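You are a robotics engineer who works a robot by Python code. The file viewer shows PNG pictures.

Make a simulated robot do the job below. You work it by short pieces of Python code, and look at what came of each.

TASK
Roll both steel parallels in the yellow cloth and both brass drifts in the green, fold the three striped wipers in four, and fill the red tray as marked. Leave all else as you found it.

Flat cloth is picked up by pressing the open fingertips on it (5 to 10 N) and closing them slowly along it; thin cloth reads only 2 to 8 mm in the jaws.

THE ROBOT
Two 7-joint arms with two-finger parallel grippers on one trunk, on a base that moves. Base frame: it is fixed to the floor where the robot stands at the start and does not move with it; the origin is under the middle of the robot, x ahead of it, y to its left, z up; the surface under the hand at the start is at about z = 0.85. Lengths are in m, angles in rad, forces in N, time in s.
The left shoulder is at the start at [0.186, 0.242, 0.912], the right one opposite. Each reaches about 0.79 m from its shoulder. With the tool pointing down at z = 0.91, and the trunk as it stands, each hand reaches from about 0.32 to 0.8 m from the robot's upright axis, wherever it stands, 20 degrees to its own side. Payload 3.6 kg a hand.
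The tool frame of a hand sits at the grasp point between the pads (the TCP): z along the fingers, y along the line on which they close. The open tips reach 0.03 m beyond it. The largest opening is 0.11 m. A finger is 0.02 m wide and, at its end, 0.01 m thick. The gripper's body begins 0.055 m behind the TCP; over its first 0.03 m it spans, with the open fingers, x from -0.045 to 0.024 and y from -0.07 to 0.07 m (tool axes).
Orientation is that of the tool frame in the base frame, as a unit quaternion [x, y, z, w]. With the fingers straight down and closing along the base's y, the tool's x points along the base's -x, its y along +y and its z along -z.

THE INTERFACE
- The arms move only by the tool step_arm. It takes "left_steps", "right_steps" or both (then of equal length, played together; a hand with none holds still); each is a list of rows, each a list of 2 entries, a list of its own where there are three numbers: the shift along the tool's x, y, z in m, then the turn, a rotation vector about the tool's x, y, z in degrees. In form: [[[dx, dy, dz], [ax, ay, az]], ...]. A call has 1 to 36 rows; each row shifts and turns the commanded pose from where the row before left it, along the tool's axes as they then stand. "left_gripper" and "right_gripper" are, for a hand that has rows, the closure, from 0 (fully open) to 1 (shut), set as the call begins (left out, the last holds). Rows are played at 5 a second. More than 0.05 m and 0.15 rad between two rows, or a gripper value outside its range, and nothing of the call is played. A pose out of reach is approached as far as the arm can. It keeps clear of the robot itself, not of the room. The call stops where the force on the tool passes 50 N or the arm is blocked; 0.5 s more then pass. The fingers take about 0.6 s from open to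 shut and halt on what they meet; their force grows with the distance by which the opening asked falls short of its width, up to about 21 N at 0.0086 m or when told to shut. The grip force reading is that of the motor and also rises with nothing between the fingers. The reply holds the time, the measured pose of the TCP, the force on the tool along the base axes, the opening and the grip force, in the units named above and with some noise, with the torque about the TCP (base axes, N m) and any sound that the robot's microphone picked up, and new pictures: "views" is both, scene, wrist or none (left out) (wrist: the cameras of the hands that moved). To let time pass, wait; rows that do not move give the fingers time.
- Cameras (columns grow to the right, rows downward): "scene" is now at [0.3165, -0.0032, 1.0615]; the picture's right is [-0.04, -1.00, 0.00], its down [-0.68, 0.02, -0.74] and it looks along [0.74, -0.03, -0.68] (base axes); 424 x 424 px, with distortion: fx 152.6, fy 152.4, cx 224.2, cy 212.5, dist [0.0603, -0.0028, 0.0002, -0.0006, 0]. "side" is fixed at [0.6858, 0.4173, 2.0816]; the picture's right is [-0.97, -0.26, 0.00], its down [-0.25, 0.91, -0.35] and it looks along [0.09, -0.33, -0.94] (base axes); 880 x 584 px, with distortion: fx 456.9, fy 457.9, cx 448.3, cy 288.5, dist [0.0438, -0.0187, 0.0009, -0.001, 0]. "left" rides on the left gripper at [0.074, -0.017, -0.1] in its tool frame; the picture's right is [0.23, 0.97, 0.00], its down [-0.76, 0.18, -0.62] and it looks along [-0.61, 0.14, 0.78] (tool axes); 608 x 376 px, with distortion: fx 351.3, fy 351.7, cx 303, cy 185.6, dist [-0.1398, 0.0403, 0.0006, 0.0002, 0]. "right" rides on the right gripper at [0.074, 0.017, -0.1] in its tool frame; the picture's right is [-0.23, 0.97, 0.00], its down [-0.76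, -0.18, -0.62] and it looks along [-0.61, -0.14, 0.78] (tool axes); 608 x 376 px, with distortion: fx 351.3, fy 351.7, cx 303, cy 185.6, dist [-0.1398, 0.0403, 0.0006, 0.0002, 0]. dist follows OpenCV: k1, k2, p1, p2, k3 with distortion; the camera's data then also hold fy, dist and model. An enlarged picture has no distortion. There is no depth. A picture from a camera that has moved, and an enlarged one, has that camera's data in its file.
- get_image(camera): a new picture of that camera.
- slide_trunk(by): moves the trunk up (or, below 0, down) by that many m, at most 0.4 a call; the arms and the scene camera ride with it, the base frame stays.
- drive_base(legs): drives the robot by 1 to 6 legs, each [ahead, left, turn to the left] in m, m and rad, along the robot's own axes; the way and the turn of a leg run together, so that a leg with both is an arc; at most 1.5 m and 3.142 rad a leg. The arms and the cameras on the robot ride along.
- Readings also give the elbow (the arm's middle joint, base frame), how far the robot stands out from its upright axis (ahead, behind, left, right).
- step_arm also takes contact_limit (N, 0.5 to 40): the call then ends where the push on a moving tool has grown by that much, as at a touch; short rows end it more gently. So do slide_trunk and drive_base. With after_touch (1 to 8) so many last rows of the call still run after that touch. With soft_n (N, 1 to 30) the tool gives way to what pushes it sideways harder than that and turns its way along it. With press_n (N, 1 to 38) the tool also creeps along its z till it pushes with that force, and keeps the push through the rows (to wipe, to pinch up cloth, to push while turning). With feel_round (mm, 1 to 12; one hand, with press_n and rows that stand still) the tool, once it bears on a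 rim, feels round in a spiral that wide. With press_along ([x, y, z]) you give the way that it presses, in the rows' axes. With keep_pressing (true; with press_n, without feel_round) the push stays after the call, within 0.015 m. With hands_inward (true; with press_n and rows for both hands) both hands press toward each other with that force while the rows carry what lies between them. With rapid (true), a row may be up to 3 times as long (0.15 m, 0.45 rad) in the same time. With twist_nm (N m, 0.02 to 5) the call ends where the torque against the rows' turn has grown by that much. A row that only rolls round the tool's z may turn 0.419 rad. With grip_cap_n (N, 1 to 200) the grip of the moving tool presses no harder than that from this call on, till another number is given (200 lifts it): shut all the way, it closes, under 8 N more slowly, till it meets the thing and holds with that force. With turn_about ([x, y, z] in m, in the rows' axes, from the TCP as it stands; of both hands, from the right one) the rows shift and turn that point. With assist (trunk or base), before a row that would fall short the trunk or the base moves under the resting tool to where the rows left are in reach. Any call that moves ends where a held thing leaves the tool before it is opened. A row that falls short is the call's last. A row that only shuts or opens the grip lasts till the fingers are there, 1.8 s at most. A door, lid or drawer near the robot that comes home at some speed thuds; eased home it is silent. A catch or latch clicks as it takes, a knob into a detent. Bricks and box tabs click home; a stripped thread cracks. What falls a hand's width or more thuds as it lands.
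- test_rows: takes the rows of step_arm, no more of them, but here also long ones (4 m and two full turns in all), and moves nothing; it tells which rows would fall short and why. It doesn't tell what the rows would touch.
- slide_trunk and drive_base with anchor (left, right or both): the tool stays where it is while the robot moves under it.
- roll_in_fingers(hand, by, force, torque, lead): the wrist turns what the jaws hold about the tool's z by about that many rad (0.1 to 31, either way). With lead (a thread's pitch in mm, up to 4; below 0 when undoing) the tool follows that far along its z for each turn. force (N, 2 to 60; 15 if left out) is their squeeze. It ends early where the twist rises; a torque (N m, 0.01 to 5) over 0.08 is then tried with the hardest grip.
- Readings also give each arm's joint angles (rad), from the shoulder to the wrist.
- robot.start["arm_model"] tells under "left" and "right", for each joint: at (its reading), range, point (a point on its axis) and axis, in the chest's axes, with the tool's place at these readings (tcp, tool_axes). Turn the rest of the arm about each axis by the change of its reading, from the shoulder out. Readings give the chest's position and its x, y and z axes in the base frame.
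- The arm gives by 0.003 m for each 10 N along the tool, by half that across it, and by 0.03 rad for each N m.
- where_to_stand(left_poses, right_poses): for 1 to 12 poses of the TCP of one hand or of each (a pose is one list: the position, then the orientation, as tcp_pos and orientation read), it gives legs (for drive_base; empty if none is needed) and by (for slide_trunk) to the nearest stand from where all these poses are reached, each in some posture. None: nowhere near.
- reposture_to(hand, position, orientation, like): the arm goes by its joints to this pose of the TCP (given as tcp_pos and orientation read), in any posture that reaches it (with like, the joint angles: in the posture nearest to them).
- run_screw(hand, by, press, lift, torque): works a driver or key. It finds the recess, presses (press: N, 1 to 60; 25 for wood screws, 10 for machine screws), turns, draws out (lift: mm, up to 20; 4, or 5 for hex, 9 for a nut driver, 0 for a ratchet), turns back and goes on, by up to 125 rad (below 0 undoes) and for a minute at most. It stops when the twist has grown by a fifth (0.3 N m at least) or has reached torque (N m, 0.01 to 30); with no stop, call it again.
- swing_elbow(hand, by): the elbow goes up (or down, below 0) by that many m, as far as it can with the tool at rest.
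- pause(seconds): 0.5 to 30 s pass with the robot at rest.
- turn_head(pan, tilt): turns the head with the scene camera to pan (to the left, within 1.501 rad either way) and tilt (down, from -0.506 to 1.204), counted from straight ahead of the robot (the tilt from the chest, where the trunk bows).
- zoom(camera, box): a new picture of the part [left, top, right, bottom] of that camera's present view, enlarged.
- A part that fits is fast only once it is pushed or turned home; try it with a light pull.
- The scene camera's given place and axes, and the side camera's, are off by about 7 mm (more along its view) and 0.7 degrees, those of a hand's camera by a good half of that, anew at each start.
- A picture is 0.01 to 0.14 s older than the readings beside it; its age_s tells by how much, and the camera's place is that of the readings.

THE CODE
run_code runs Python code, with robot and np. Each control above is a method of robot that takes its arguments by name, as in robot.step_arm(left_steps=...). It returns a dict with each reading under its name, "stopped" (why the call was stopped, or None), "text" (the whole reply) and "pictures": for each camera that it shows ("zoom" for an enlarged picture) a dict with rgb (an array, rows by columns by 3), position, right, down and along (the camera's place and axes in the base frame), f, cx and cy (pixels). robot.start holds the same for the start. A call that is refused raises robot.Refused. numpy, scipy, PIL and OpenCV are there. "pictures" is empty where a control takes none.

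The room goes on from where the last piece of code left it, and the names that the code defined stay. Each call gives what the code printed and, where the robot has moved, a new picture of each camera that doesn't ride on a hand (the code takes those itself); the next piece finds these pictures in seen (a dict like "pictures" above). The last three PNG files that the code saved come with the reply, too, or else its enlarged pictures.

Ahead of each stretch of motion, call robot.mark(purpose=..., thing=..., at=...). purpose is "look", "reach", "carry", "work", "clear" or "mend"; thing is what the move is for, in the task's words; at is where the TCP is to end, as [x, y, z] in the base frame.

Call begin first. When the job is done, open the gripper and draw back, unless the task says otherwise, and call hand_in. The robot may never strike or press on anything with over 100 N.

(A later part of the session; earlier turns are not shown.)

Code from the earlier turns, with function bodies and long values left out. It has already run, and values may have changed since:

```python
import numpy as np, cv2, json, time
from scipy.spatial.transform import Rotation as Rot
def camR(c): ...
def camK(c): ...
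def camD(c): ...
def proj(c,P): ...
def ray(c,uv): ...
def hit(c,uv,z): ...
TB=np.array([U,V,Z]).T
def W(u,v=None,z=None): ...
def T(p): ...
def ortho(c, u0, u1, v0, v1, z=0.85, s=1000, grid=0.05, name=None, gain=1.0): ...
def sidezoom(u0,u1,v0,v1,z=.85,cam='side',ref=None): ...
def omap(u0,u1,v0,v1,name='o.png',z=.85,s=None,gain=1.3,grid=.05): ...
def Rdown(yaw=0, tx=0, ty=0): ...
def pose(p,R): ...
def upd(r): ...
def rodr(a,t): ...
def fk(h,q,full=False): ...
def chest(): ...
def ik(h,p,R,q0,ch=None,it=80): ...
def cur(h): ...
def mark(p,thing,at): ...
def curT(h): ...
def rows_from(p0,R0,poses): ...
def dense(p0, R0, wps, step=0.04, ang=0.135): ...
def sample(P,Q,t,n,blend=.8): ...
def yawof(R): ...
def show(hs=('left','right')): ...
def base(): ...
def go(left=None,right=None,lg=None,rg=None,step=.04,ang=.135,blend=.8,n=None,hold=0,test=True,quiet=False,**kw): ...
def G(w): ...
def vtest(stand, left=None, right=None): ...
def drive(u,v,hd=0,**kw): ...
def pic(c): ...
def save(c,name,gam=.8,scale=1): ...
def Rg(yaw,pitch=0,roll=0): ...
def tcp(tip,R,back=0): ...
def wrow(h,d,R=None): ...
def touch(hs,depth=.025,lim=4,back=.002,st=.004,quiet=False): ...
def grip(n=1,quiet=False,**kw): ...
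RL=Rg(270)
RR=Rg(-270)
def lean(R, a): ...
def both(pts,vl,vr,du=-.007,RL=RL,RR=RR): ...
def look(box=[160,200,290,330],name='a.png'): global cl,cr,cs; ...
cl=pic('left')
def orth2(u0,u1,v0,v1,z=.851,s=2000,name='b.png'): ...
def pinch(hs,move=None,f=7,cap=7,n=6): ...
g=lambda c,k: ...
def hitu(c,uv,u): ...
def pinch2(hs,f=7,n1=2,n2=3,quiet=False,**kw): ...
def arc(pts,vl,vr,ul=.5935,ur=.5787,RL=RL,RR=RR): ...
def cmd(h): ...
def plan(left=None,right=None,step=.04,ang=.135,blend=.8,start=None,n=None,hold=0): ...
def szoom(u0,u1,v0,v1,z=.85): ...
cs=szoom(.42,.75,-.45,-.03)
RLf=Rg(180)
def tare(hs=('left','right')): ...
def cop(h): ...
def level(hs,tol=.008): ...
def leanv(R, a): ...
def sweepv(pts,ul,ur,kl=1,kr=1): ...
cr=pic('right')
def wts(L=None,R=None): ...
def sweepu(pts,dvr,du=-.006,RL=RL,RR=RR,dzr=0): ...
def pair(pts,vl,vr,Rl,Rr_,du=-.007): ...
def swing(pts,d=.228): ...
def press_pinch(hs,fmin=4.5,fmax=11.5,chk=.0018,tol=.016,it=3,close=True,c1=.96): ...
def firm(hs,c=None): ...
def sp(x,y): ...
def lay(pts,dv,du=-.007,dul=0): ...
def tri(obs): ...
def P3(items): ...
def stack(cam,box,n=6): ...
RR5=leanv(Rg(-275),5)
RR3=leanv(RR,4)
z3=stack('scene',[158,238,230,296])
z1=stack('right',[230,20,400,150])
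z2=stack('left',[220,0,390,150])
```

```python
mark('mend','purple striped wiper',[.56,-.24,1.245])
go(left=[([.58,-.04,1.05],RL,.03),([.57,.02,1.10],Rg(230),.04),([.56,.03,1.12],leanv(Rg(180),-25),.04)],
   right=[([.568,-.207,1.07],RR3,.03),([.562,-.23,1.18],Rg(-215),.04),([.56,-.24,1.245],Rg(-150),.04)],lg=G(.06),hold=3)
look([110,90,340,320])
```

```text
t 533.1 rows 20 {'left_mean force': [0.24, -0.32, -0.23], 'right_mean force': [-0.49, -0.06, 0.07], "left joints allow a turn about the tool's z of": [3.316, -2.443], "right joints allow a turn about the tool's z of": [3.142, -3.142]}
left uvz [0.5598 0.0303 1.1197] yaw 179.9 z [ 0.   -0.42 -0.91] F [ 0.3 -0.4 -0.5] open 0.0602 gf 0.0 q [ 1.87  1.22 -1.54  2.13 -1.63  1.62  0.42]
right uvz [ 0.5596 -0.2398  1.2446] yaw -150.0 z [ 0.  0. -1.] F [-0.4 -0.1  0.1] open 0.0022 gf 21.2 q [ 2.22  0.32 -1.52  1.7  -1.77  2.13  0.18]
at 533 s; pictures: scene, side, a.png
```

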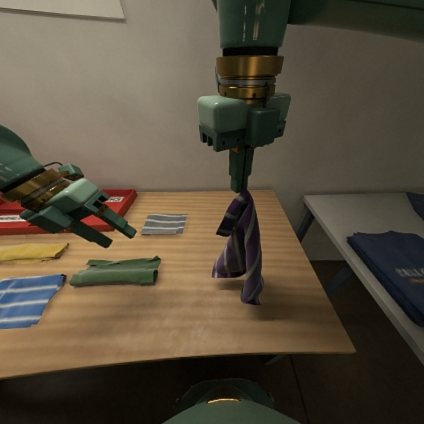

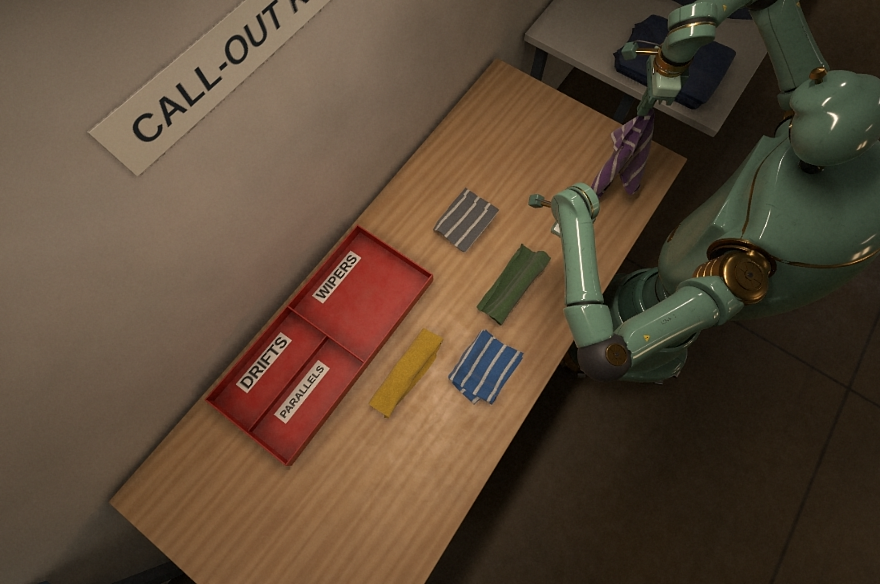

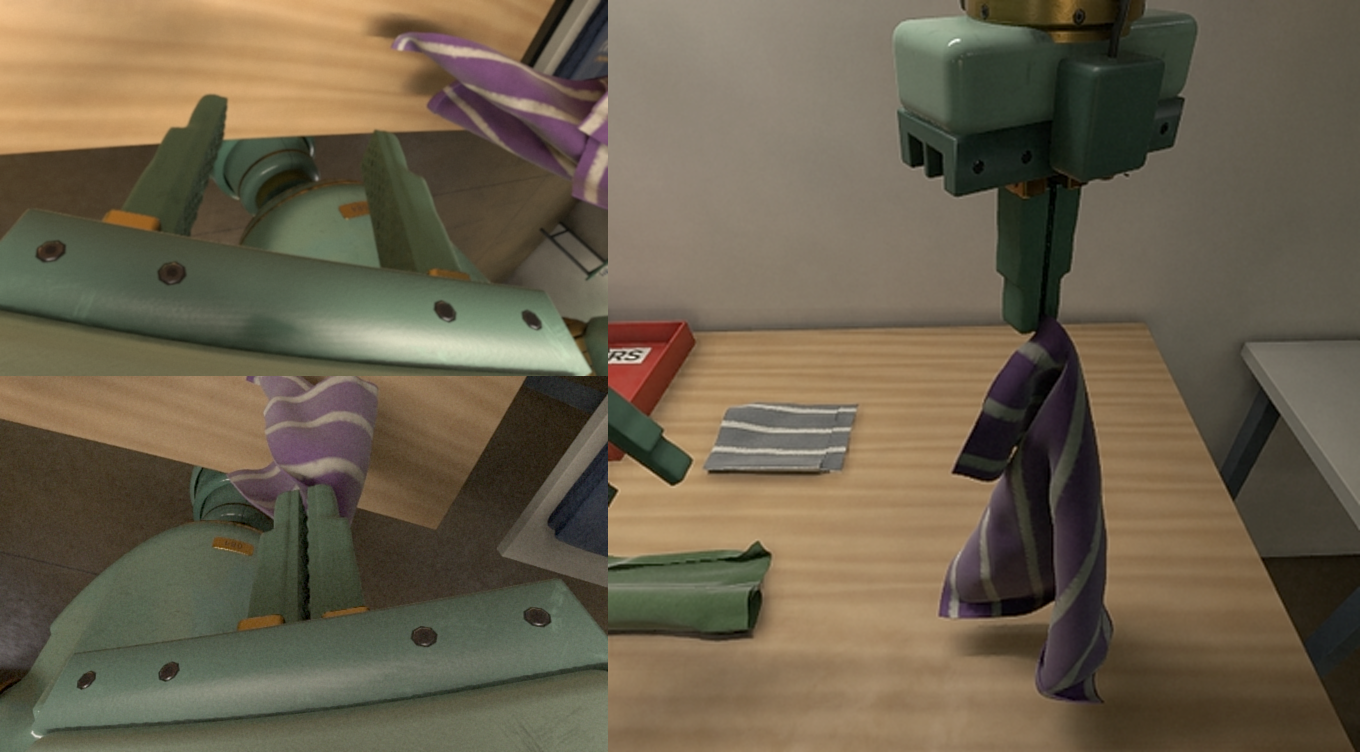

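```python
z3=stack('scene',[175,180,305,310],4);save(z3,'d.png',.5,2.2)
z1=stack('right',[180,0,420,160],4);save(z1,'b.png',.5,2)
z2=stack('side',[560,95,700,205],3);save(z2,'c.png',.6,1.4)
```

```text
at 537 s; pictures: d.png, b.png, c.png
```

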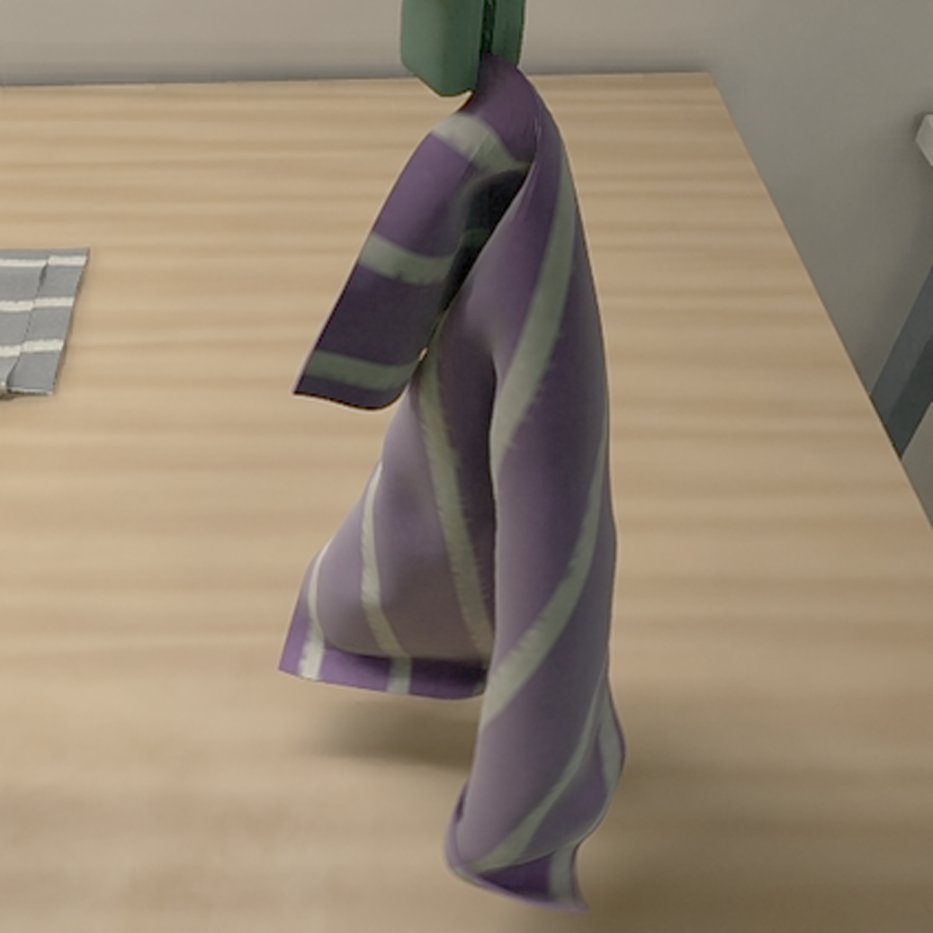

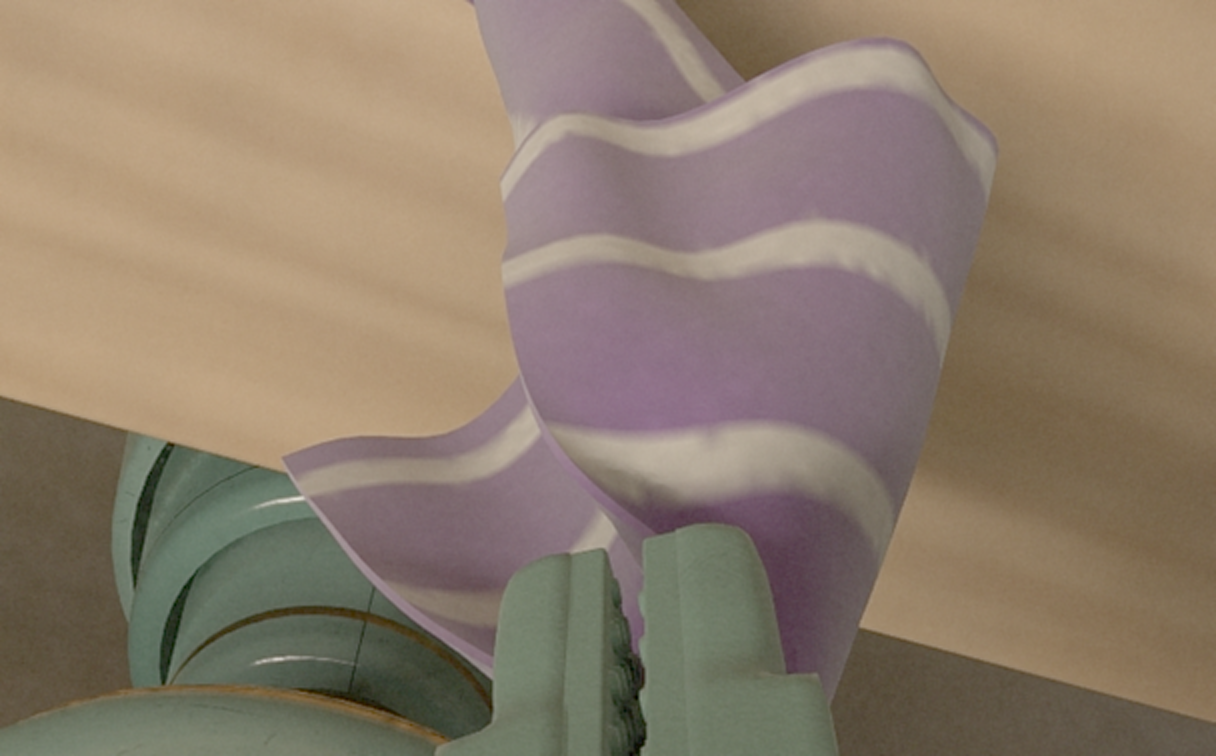

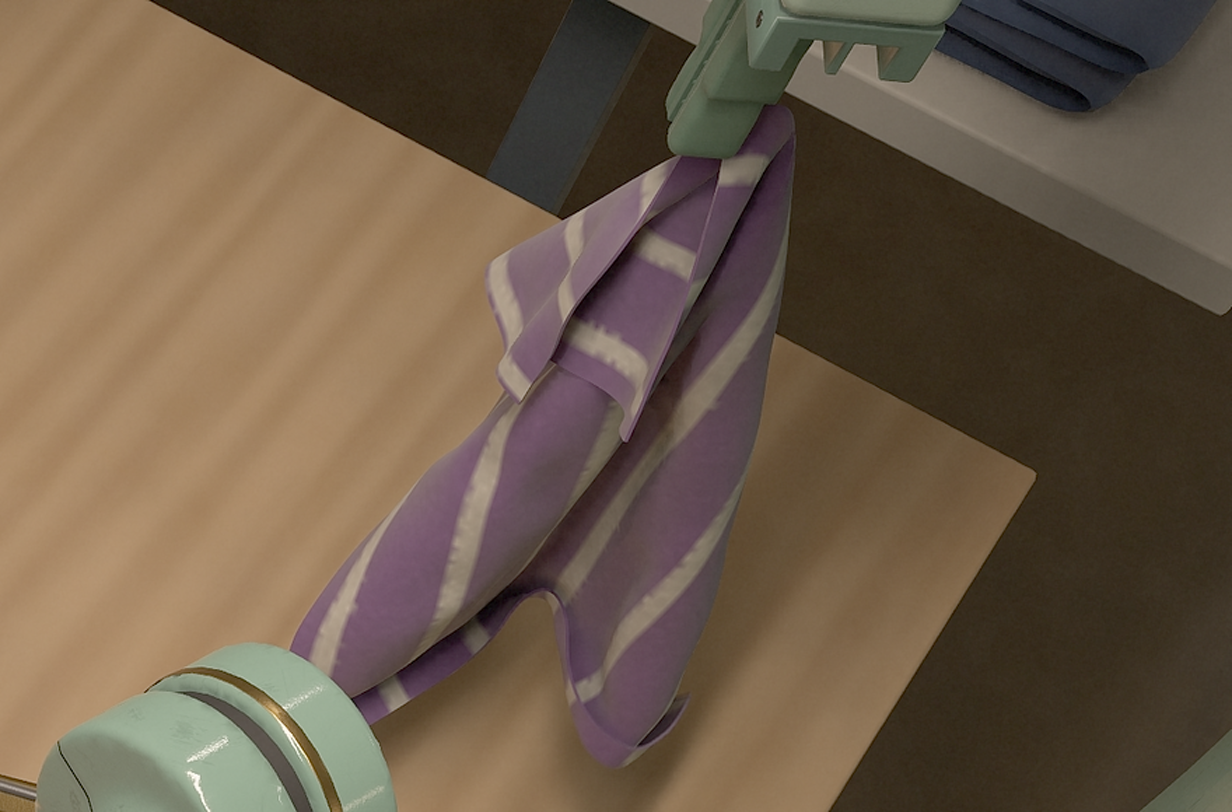

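```python
A=P3([(z3,[295,393],2.2),(z1,[283,458],2),(z2,[627,441],1.4)]);print('A',A)
print('A two',P3([(z3,[295,393],2.2),(z1,[283,458],2)]))
print('edge at stripe1',P3([(z3,[309,364],2.2),(z1,[300,487],2),(z2,[642,396],1.4)]))
print('edge at stripe2',P3([(z3,[363,248],2.2),(z1,[398,605],2),(z2,[690,295],1.4)]))
print('B',P3([(z1,[500,180],2),(z2,[521,402],1.4)]))
print('bottom far',P3([(z3,[280,668],2.2),(cl,[392,48])]))
print('bottom near',P3([(z3,[585,910],2.2),(z2,[688,693],1.4)]))
# long edge from A: sample along scene and right pictures
for s_,r_ in(([340,406],[350,437]),([380,408],[430,436]),([405,392],[480,415])):
    print(P3([(z3,s_,2.2),(z1,r_,2)]))
```

```text
A (array([ 0.532 , -0.1999,  1.1355]), array([ 7.7,  5.8, 12.2]))
A two (array([ 0.5288, -0.1986,  1.1325]), array([1.3, 3.1]))
edge at stripe1 (array([ 0.5344, -0.2047,  1.1481]), array([11.2,  6.1, 17.2]))
edge at stripe2 (array([ 0.5406, -0.2197,  1.1829]), array([ 7.9,  6.1, 11.1]))
B (array([ 0.5721, -0.2193,  1.1121]), array([11.8,  6.7]))
bottom far (array([ 0.5506, -0.1801,  0.9148]), array([6. , 5.2]))
bottom near (array([ 0.4647, -0.3023,  0.9113]), array([ 8.2, 11.2]))
(array([ 0.5307, -0.2092,  1.124 ]), array([2.3, 4.9]))
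(array([ 0.5326, -0.2208,  1.1202]), array([2.6, 5.6]))
(array([ 0.5381, -0.2279,  1.1206]), array([3.6, 7.8]))
at 537 s; pictures: none, as the robot has not moved
```

```python
def trows(**w):
    return robot.test_rows(**{h+'_steps':rows_from(*cur(h),[(W(p),R) for p,R in v]) for h,v in w.items()})['text'][:350]
for a in(-50,-60,-70):
  for yaw in(270,255):
    R=TB@Rot.from_euler('z',yaw-270,degrees=True).as_matrix()@TB.T@leanv(RL,a)
    tip=np.array([.539,-.218,1.132])
    print(a,yaw,trows(left=[([.55,0,1.14],leanv(Rg(225),-35)),(tcp(tip,R,.06),R),(tcp(tip,R),R)]))
```

```text
-50 270 every row is in reach
-50 255 every row is in reach
-60 270 every row is in reach
-60 255 every row is in reach
-70 270 every row is in reach
-70 255 every row is in reach
at 540 s; pictures: scene, side
```

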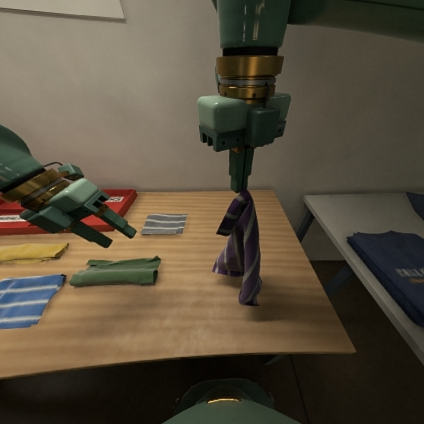

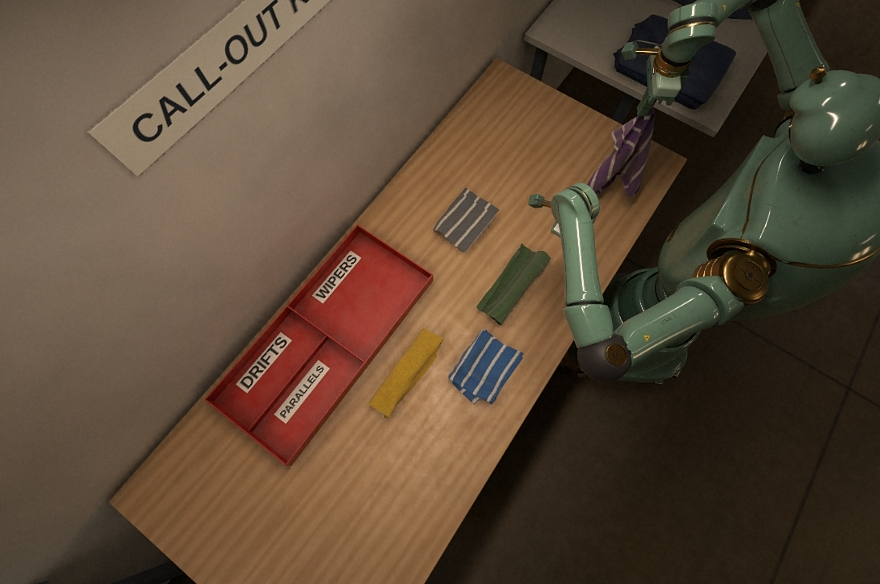

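```python
RA=leanv(RL,-70);tipA=np.array([.538,-.217,1.1345])
mark('mend','purple striped wiper',tcp(tipA,RA))
go(left=[([.548,-.03,1.145],leanv(Rg(235),-48)),(tcp(tipA,RA,.045),RA)],lg=G(.036),hold=1)
look([150,140,310,300])
```

```text
t 543.1 rows 15 {"left joints allow a turn about the tool's z of": [5.411, -2.094]}
left uvz [ 0.5372 -0.1465  1.1603] yaw -89.7 z [-0.   -0.94 -0.34] F [-0.4  0.4  1.1] open 0.0362 gf 0.1 q [ 1.61  1.05 -1.47  2.28 -1.04  0.61  2.24]
at 543 s; pictures: scene, side, a.png
```

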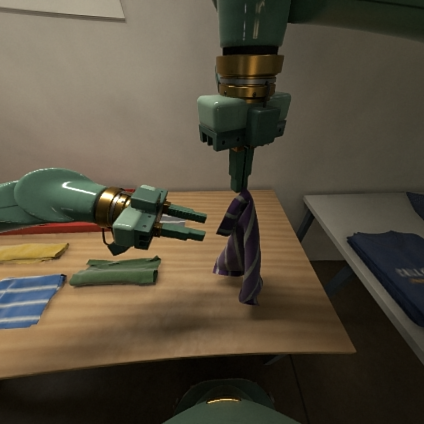

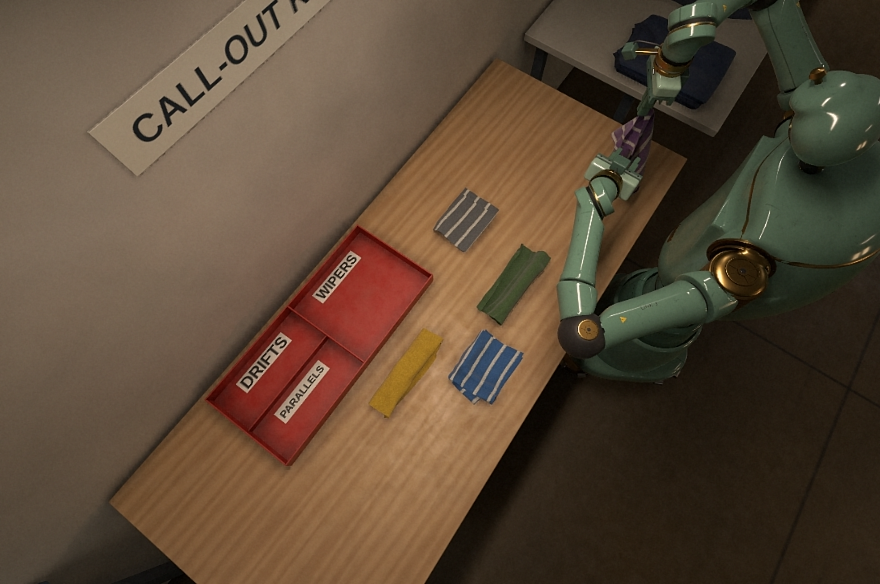

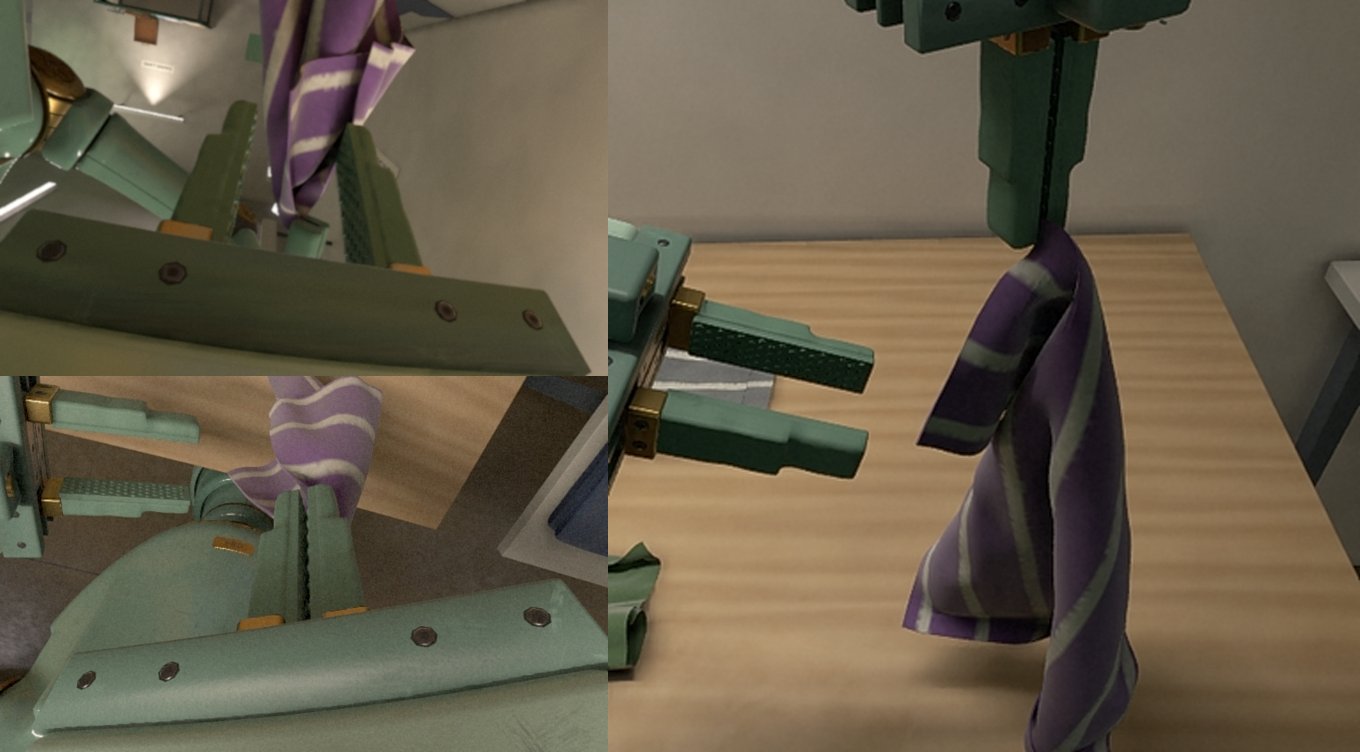

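```python
print('A',P3([(cs,sp(918,444)),(cl,[289,92])]),P3([(cs,sp(918,444)),(cr,[229,474-376])]))
p,R=curT('left');Rt=TB.T@R
# inner corners of the far finger's tip as the scene camera sees them
for sx,px in((-1,(873,349)),(1,(865,392))):
    q=p+Rt@np.array([sx*.01,.018,.03]);uv=proj(cs,W(q)[None])[0]*752/424+[608,0];print(q.round(4),uv.round(),px)
print('far tip by scene+right',P3([(cs,sp(873,349)),(cr,[198,441-376])]))
print('B',P3([(cl,[375,43]),(cr,[270,410-376])]))
z2=stack('left',[220,10,440,230],2);save(z2,'c.png',.7,2)
```

```text
A (array([ 0.5281, -0.1977,  1.1352]), array([2. , 3.3])) (array([ 0.527 , -0.1993,  1.134 ]), array([2. , 2.4]))
[ 0.5552 -0.1781  1.1593] [871. 358.] (873, 349)
[ 0.5552 -0.1712  1.1406] [859. 388.] (865, 392)
far tip by scene+right (array([ 0.5558, -0.1815,  1.1634]), array([3.1, 4.6]))
B (array([ 0.5673, -0.2159,  1.103 ]), array([3.6, 2.9]))
at 543 s; pictures: c.png
```

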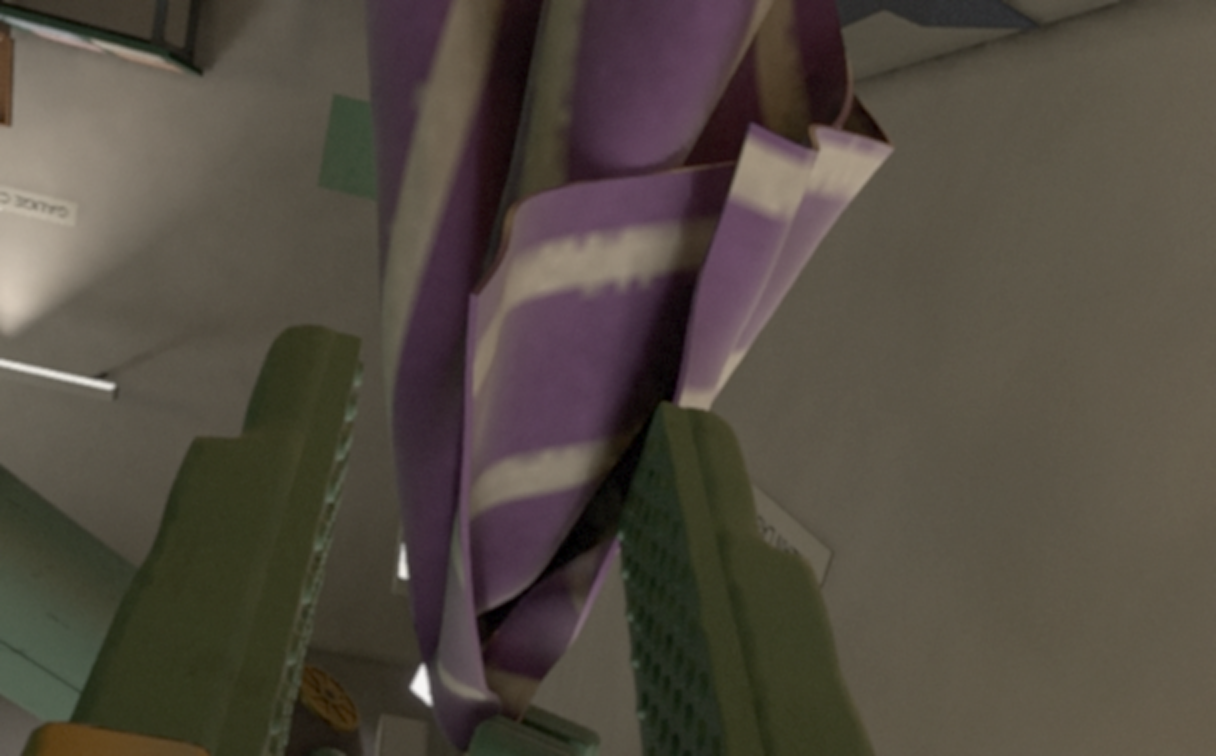

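```python
tipA=np.array([.531,-.2165,1.134])
go(left=[(tcp(tipA+[0,.02,.0073],RA),RA,.02),(tcp(tipA,RA),RA,.015)],quiet=True)
grip(1,left=1)
look([150,140,310,300])
```

```text
left uvz [ 0.5318 -0.1888  1.1441] yaw -90.0 z [-0.   -0.94 -0.34] F [-0.5  0.6  1. ] open 0.0019 gf 20.2 q [ 1.69  0.91 -1.62  2.28 -1.16  0.43  2.44]
at 545 s; pictures: scene, side, a.png
```

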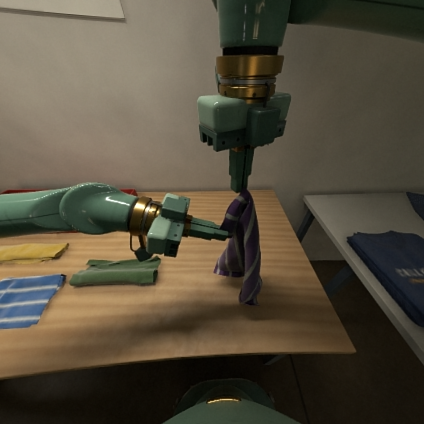

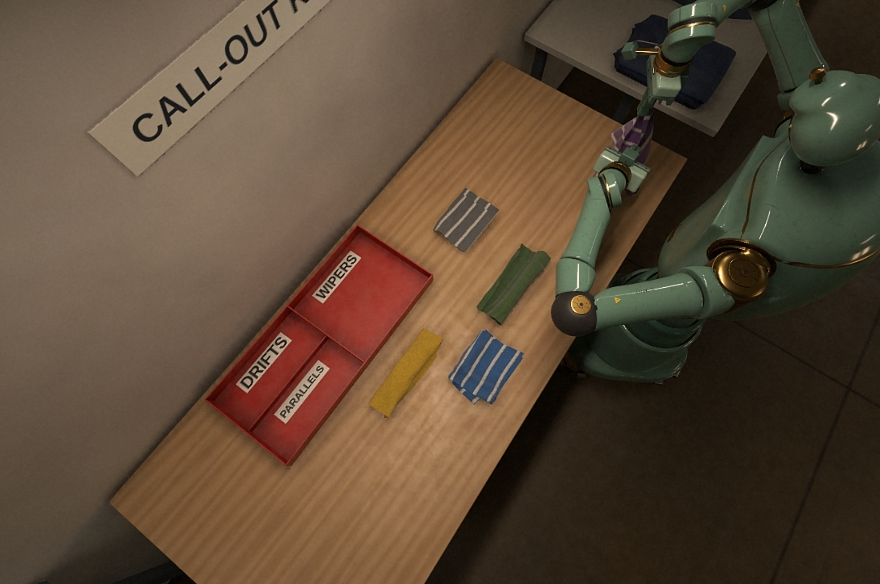

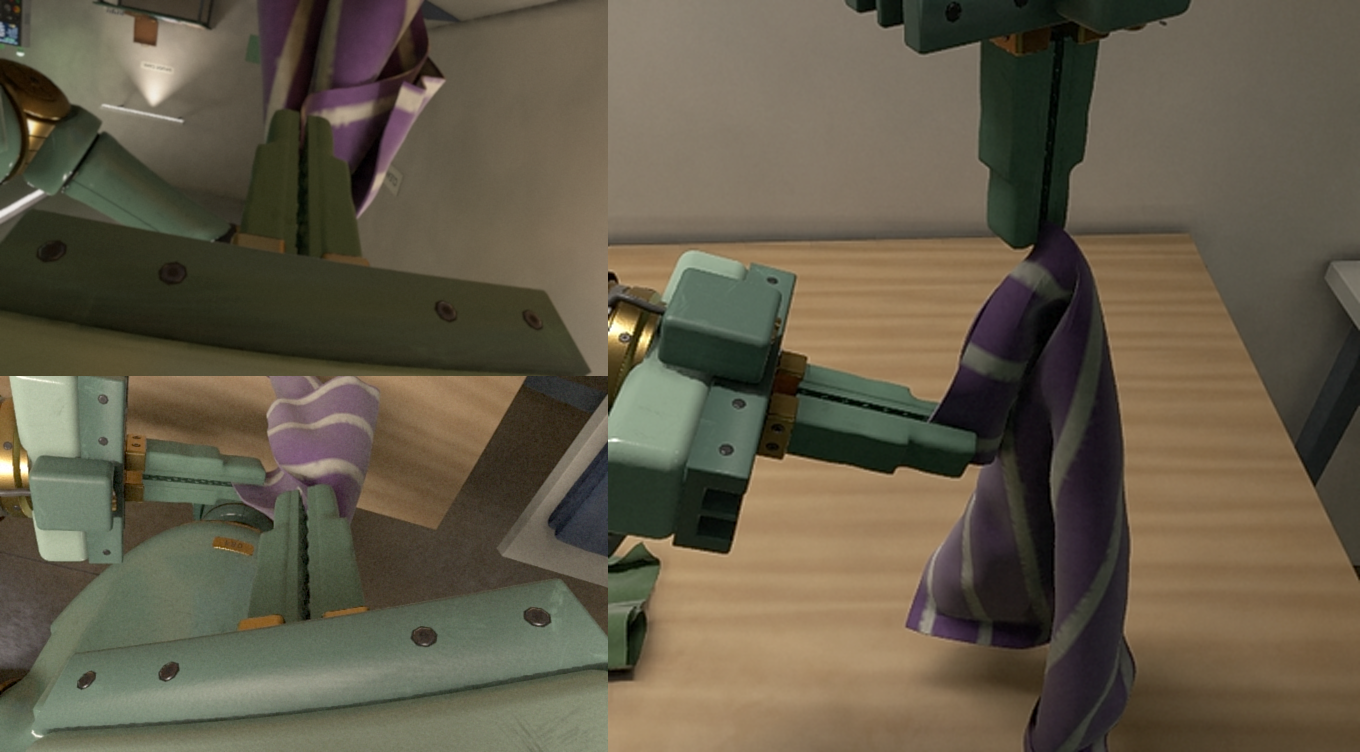

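```python
RA2=leanv(RL,-35)
mark('mend','purple striped wiper',[.56,-.36,1.10])
go(left=[(tcp([.545,-.185,1.19],leanv(RL,-58)),leanv(RL,-58),.03),(tcp([.57,-.16,1.29],RA2),RA2,.03)],
   right=[([.56,-.29,1.24],Rg(-170),.04),([.56,-.37,1.17],leanv(Rg(-225),25)),([.56,-.37,1.10],leanv(RR,50))],rg=G(.05),hold=3)
look([110,90,340,320])
```

```text
t 549.1 rows 20 {'left_mean force': [0.09, 0.21, -0.18], 'right_mean force': [-0.65, 0.07, 1.32], "left joints allow a turn about the tool's z of": [5.236, -1.222], "right joints allow a turn about the tool's z of": [0.873, -5.061]}
left uvz [ 0.569  -0.1426  1.3147] yaw -90.1 z [-0.   -0.57 -0.82] F [ 0.2  0.2 -0.3] open 0.0019 gf 21.1 q [ 2.34  0.67 -1.6   1.77 -1.18  1.52  2.29]
right uvz [ 0.561  -0.3702  1.1004] yaw 90.6 z [-0.    0.76 -0.64] F [-0.8 -0.3  1.4] open 0.0502 gf 0.1 q [ 1.28  1.19 -1.09  2.16 -1.43  1.23  2.05]
at 549 s; pictures: scene, side, a.png
```

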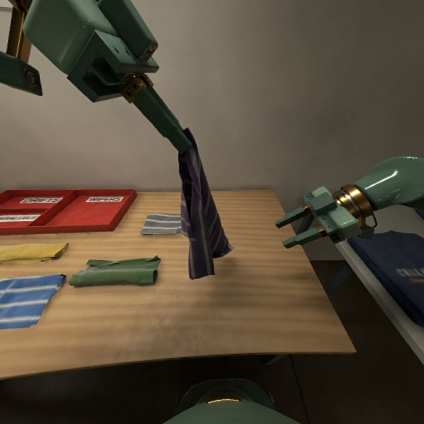

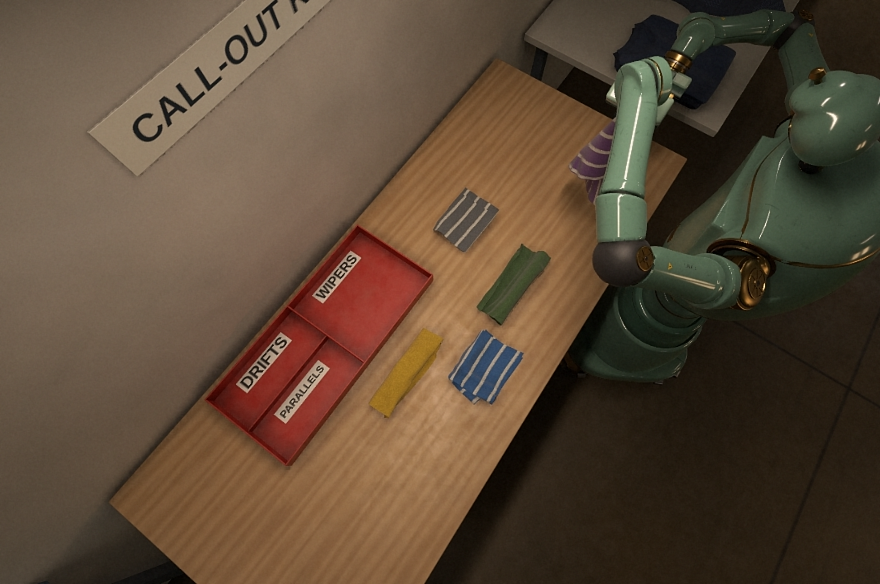

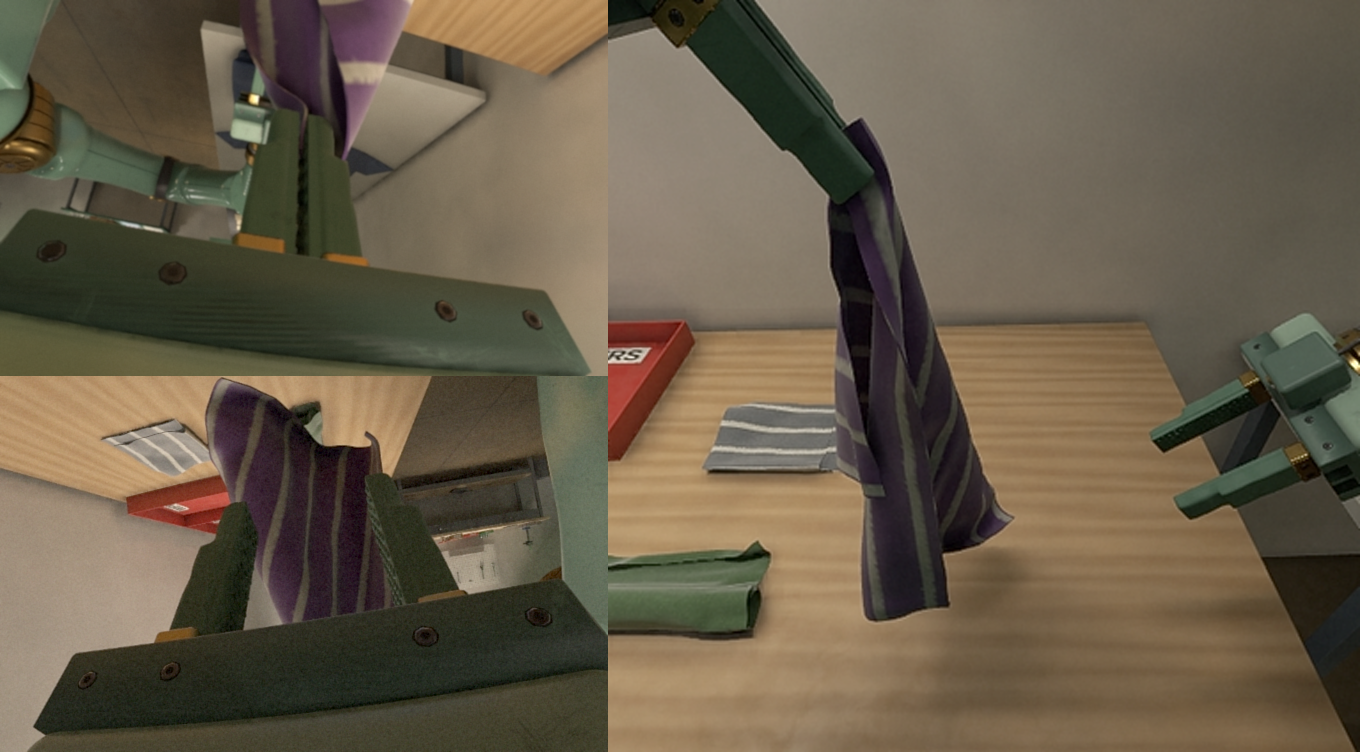

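```python
z3=stack('scene',[150,190,250,290],4);save(z3,'d.png',.5,2.2)
z1=stack('right',[150,0,470,250],3);save(z1,'b.png',.45,2)
z2=stack('left',[180,0,460,170],2);save(z2,'c.png',.6,2)
```

```text
at 553 s; pictures: d.png, b.png, c.png
```

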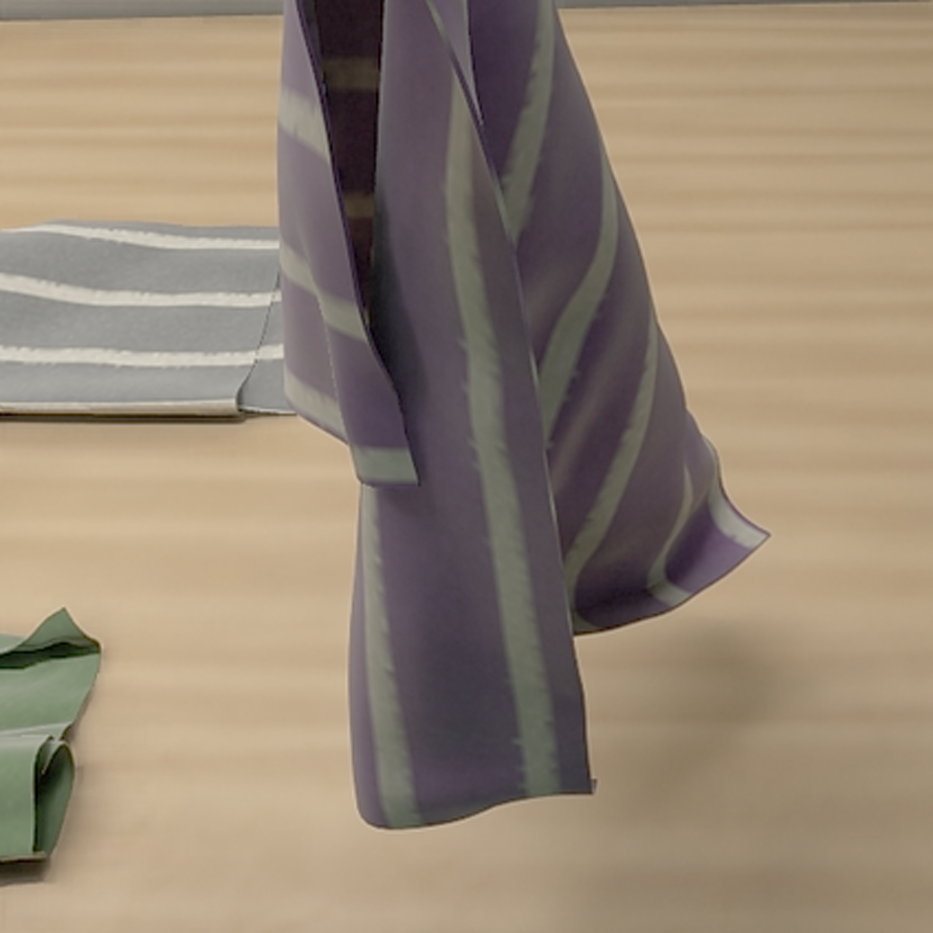

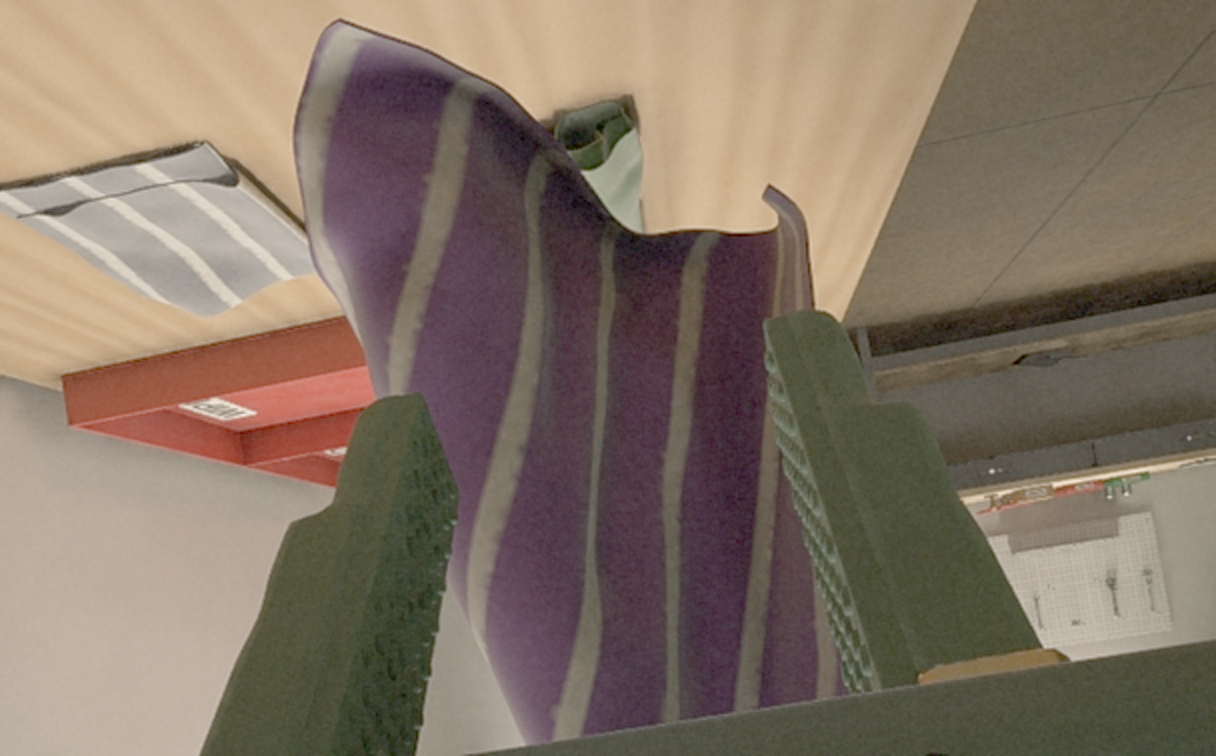

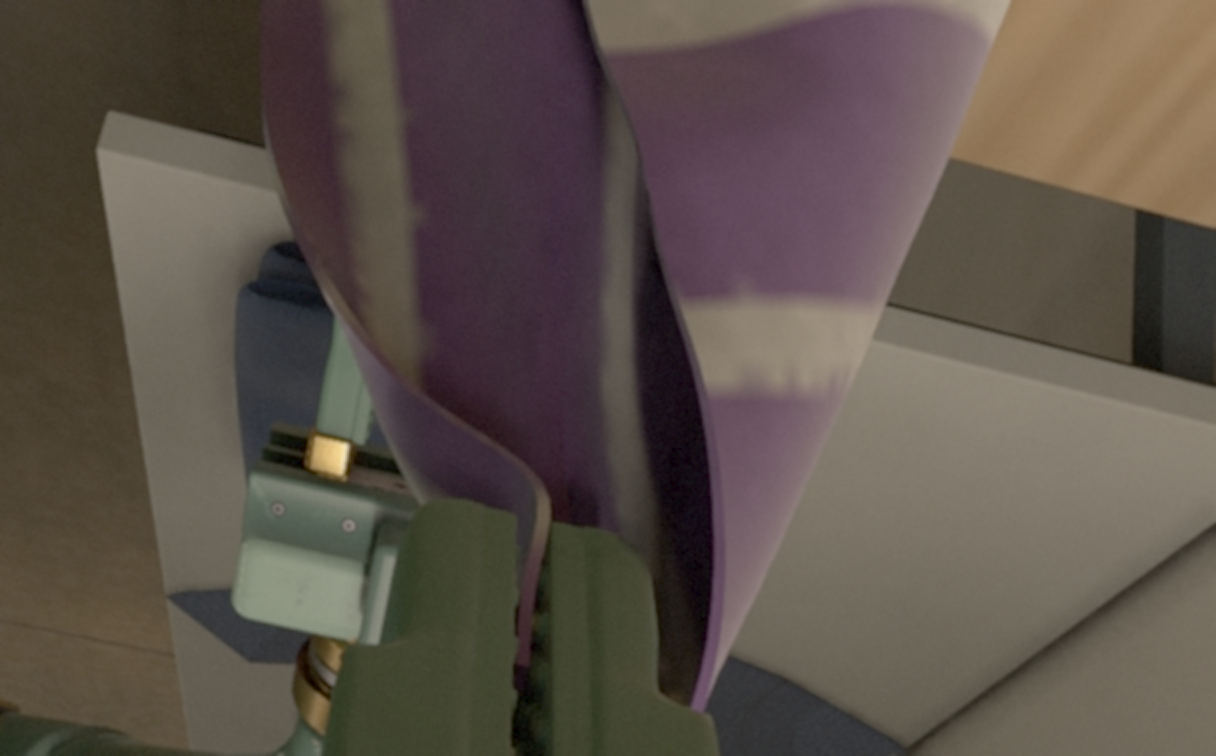

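```python
for a in(45,35,25):
  for u in(.62,.66):
    R=lean(RLf,a)
    print(a,u,trows(left=[(tcp([u-.03,-.16,1.29],Rg(225,10)),Rg(225,10)),(tcp([u,-.16,1.29],R),R)]))
```

```text
45 0.62 every row is in reach
45 0.66 every row is in reach
35 0.62 every row is in reach
35 0.66 every row is in reach
25 0.62 every row is in reach
25 0.66 every row is in reach
at 553 s; pictures: scene, side
```

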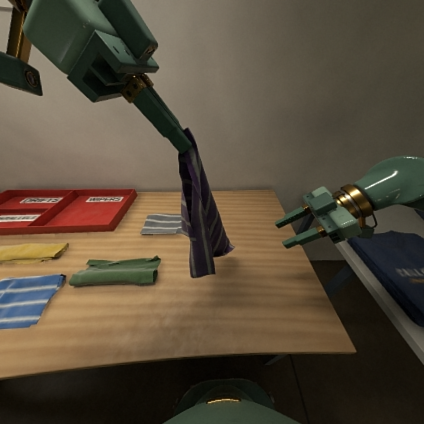

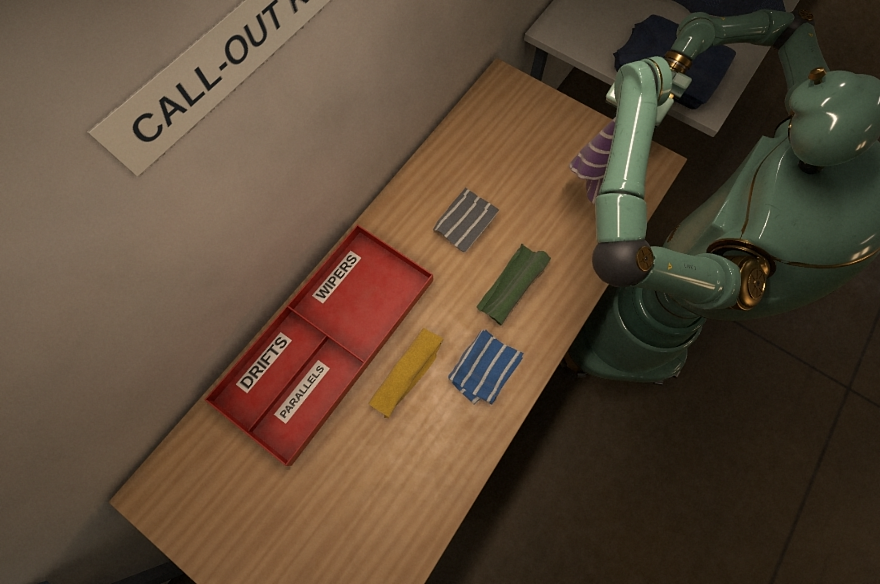

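```python
RA3=lean(RLf,45)
mark('mend','purple striped wiper',tcp([.63,-.15,1.29],RA3))
go(left=[(tcp([.60,-.155,1.29],Rg(225,12)),Rg(225,12)),(tcp([.63,-.15,1.29],RA3),RA3)],hold=2)
look([110,90,340,320])
```

```text
t 556.5 rows 18 {'left_mean force': [0.3, 0.44, -1.12], 'right_mean force': [-0.79, 0.02, 1.3], "left joints allow a turn about the tool's z of": [4.014, -2.443]}
left uvz [ 0.6085 -0.1501  1.3111] yaw -179.9 z [ 0.71 -0.   -0.71] F [-0.   0.4 -1. ] open 0.0019 gf 20.7 q [ 2.68  0.39 -1.84  1.98 -1.93  1.57  1.09]
at 557 s; pictures: scene, side, a.png
```

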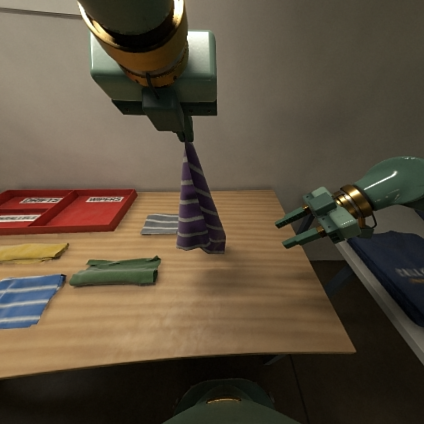

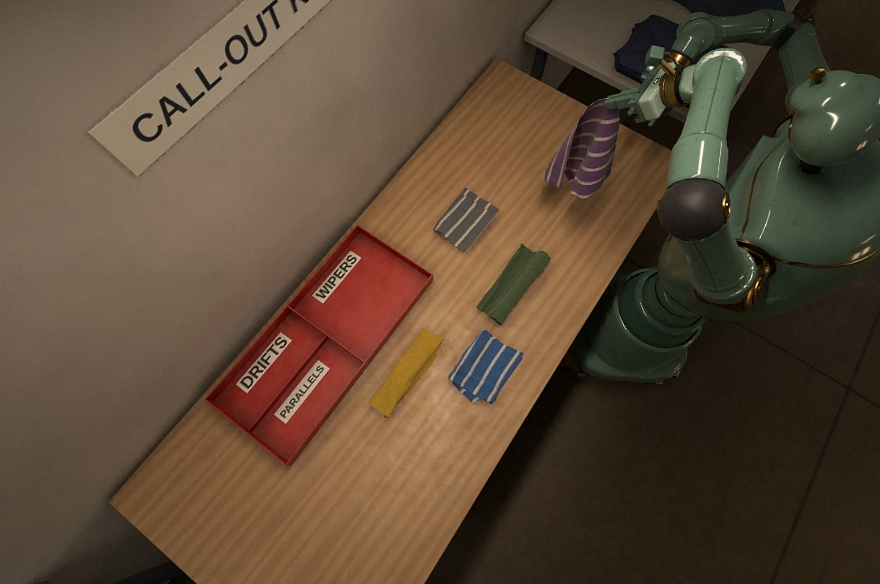

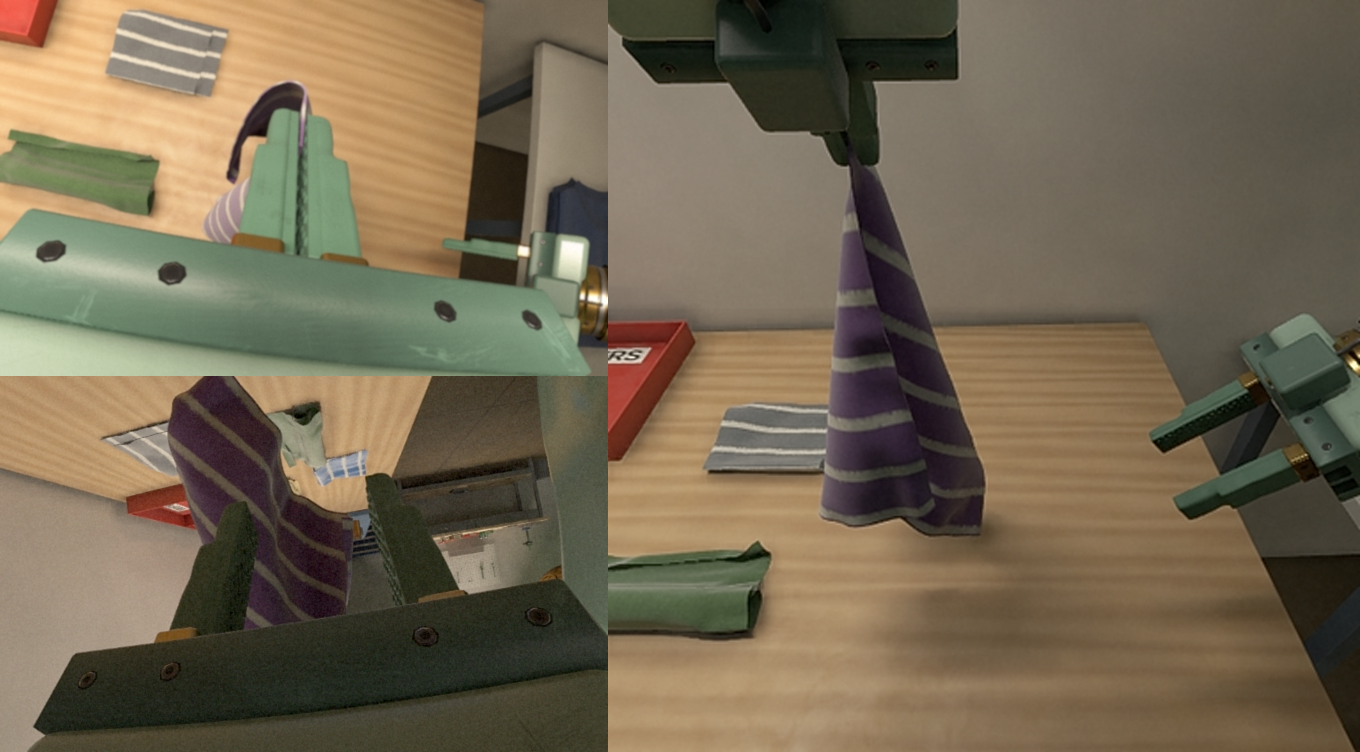

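```python
z3=stack('scene',[160,190,240,270],4);save(z3,'d.png',.5,2.2)
z1=stack('right',[150,0,470,250],3);save(z1,'b.png',.45,2)
z2=stack('side',[530,85,650,210],2);save(z2,'c.png',.6,1.4)
```

```text
at 560 s; pictures: d.png, b.png, c.png
```

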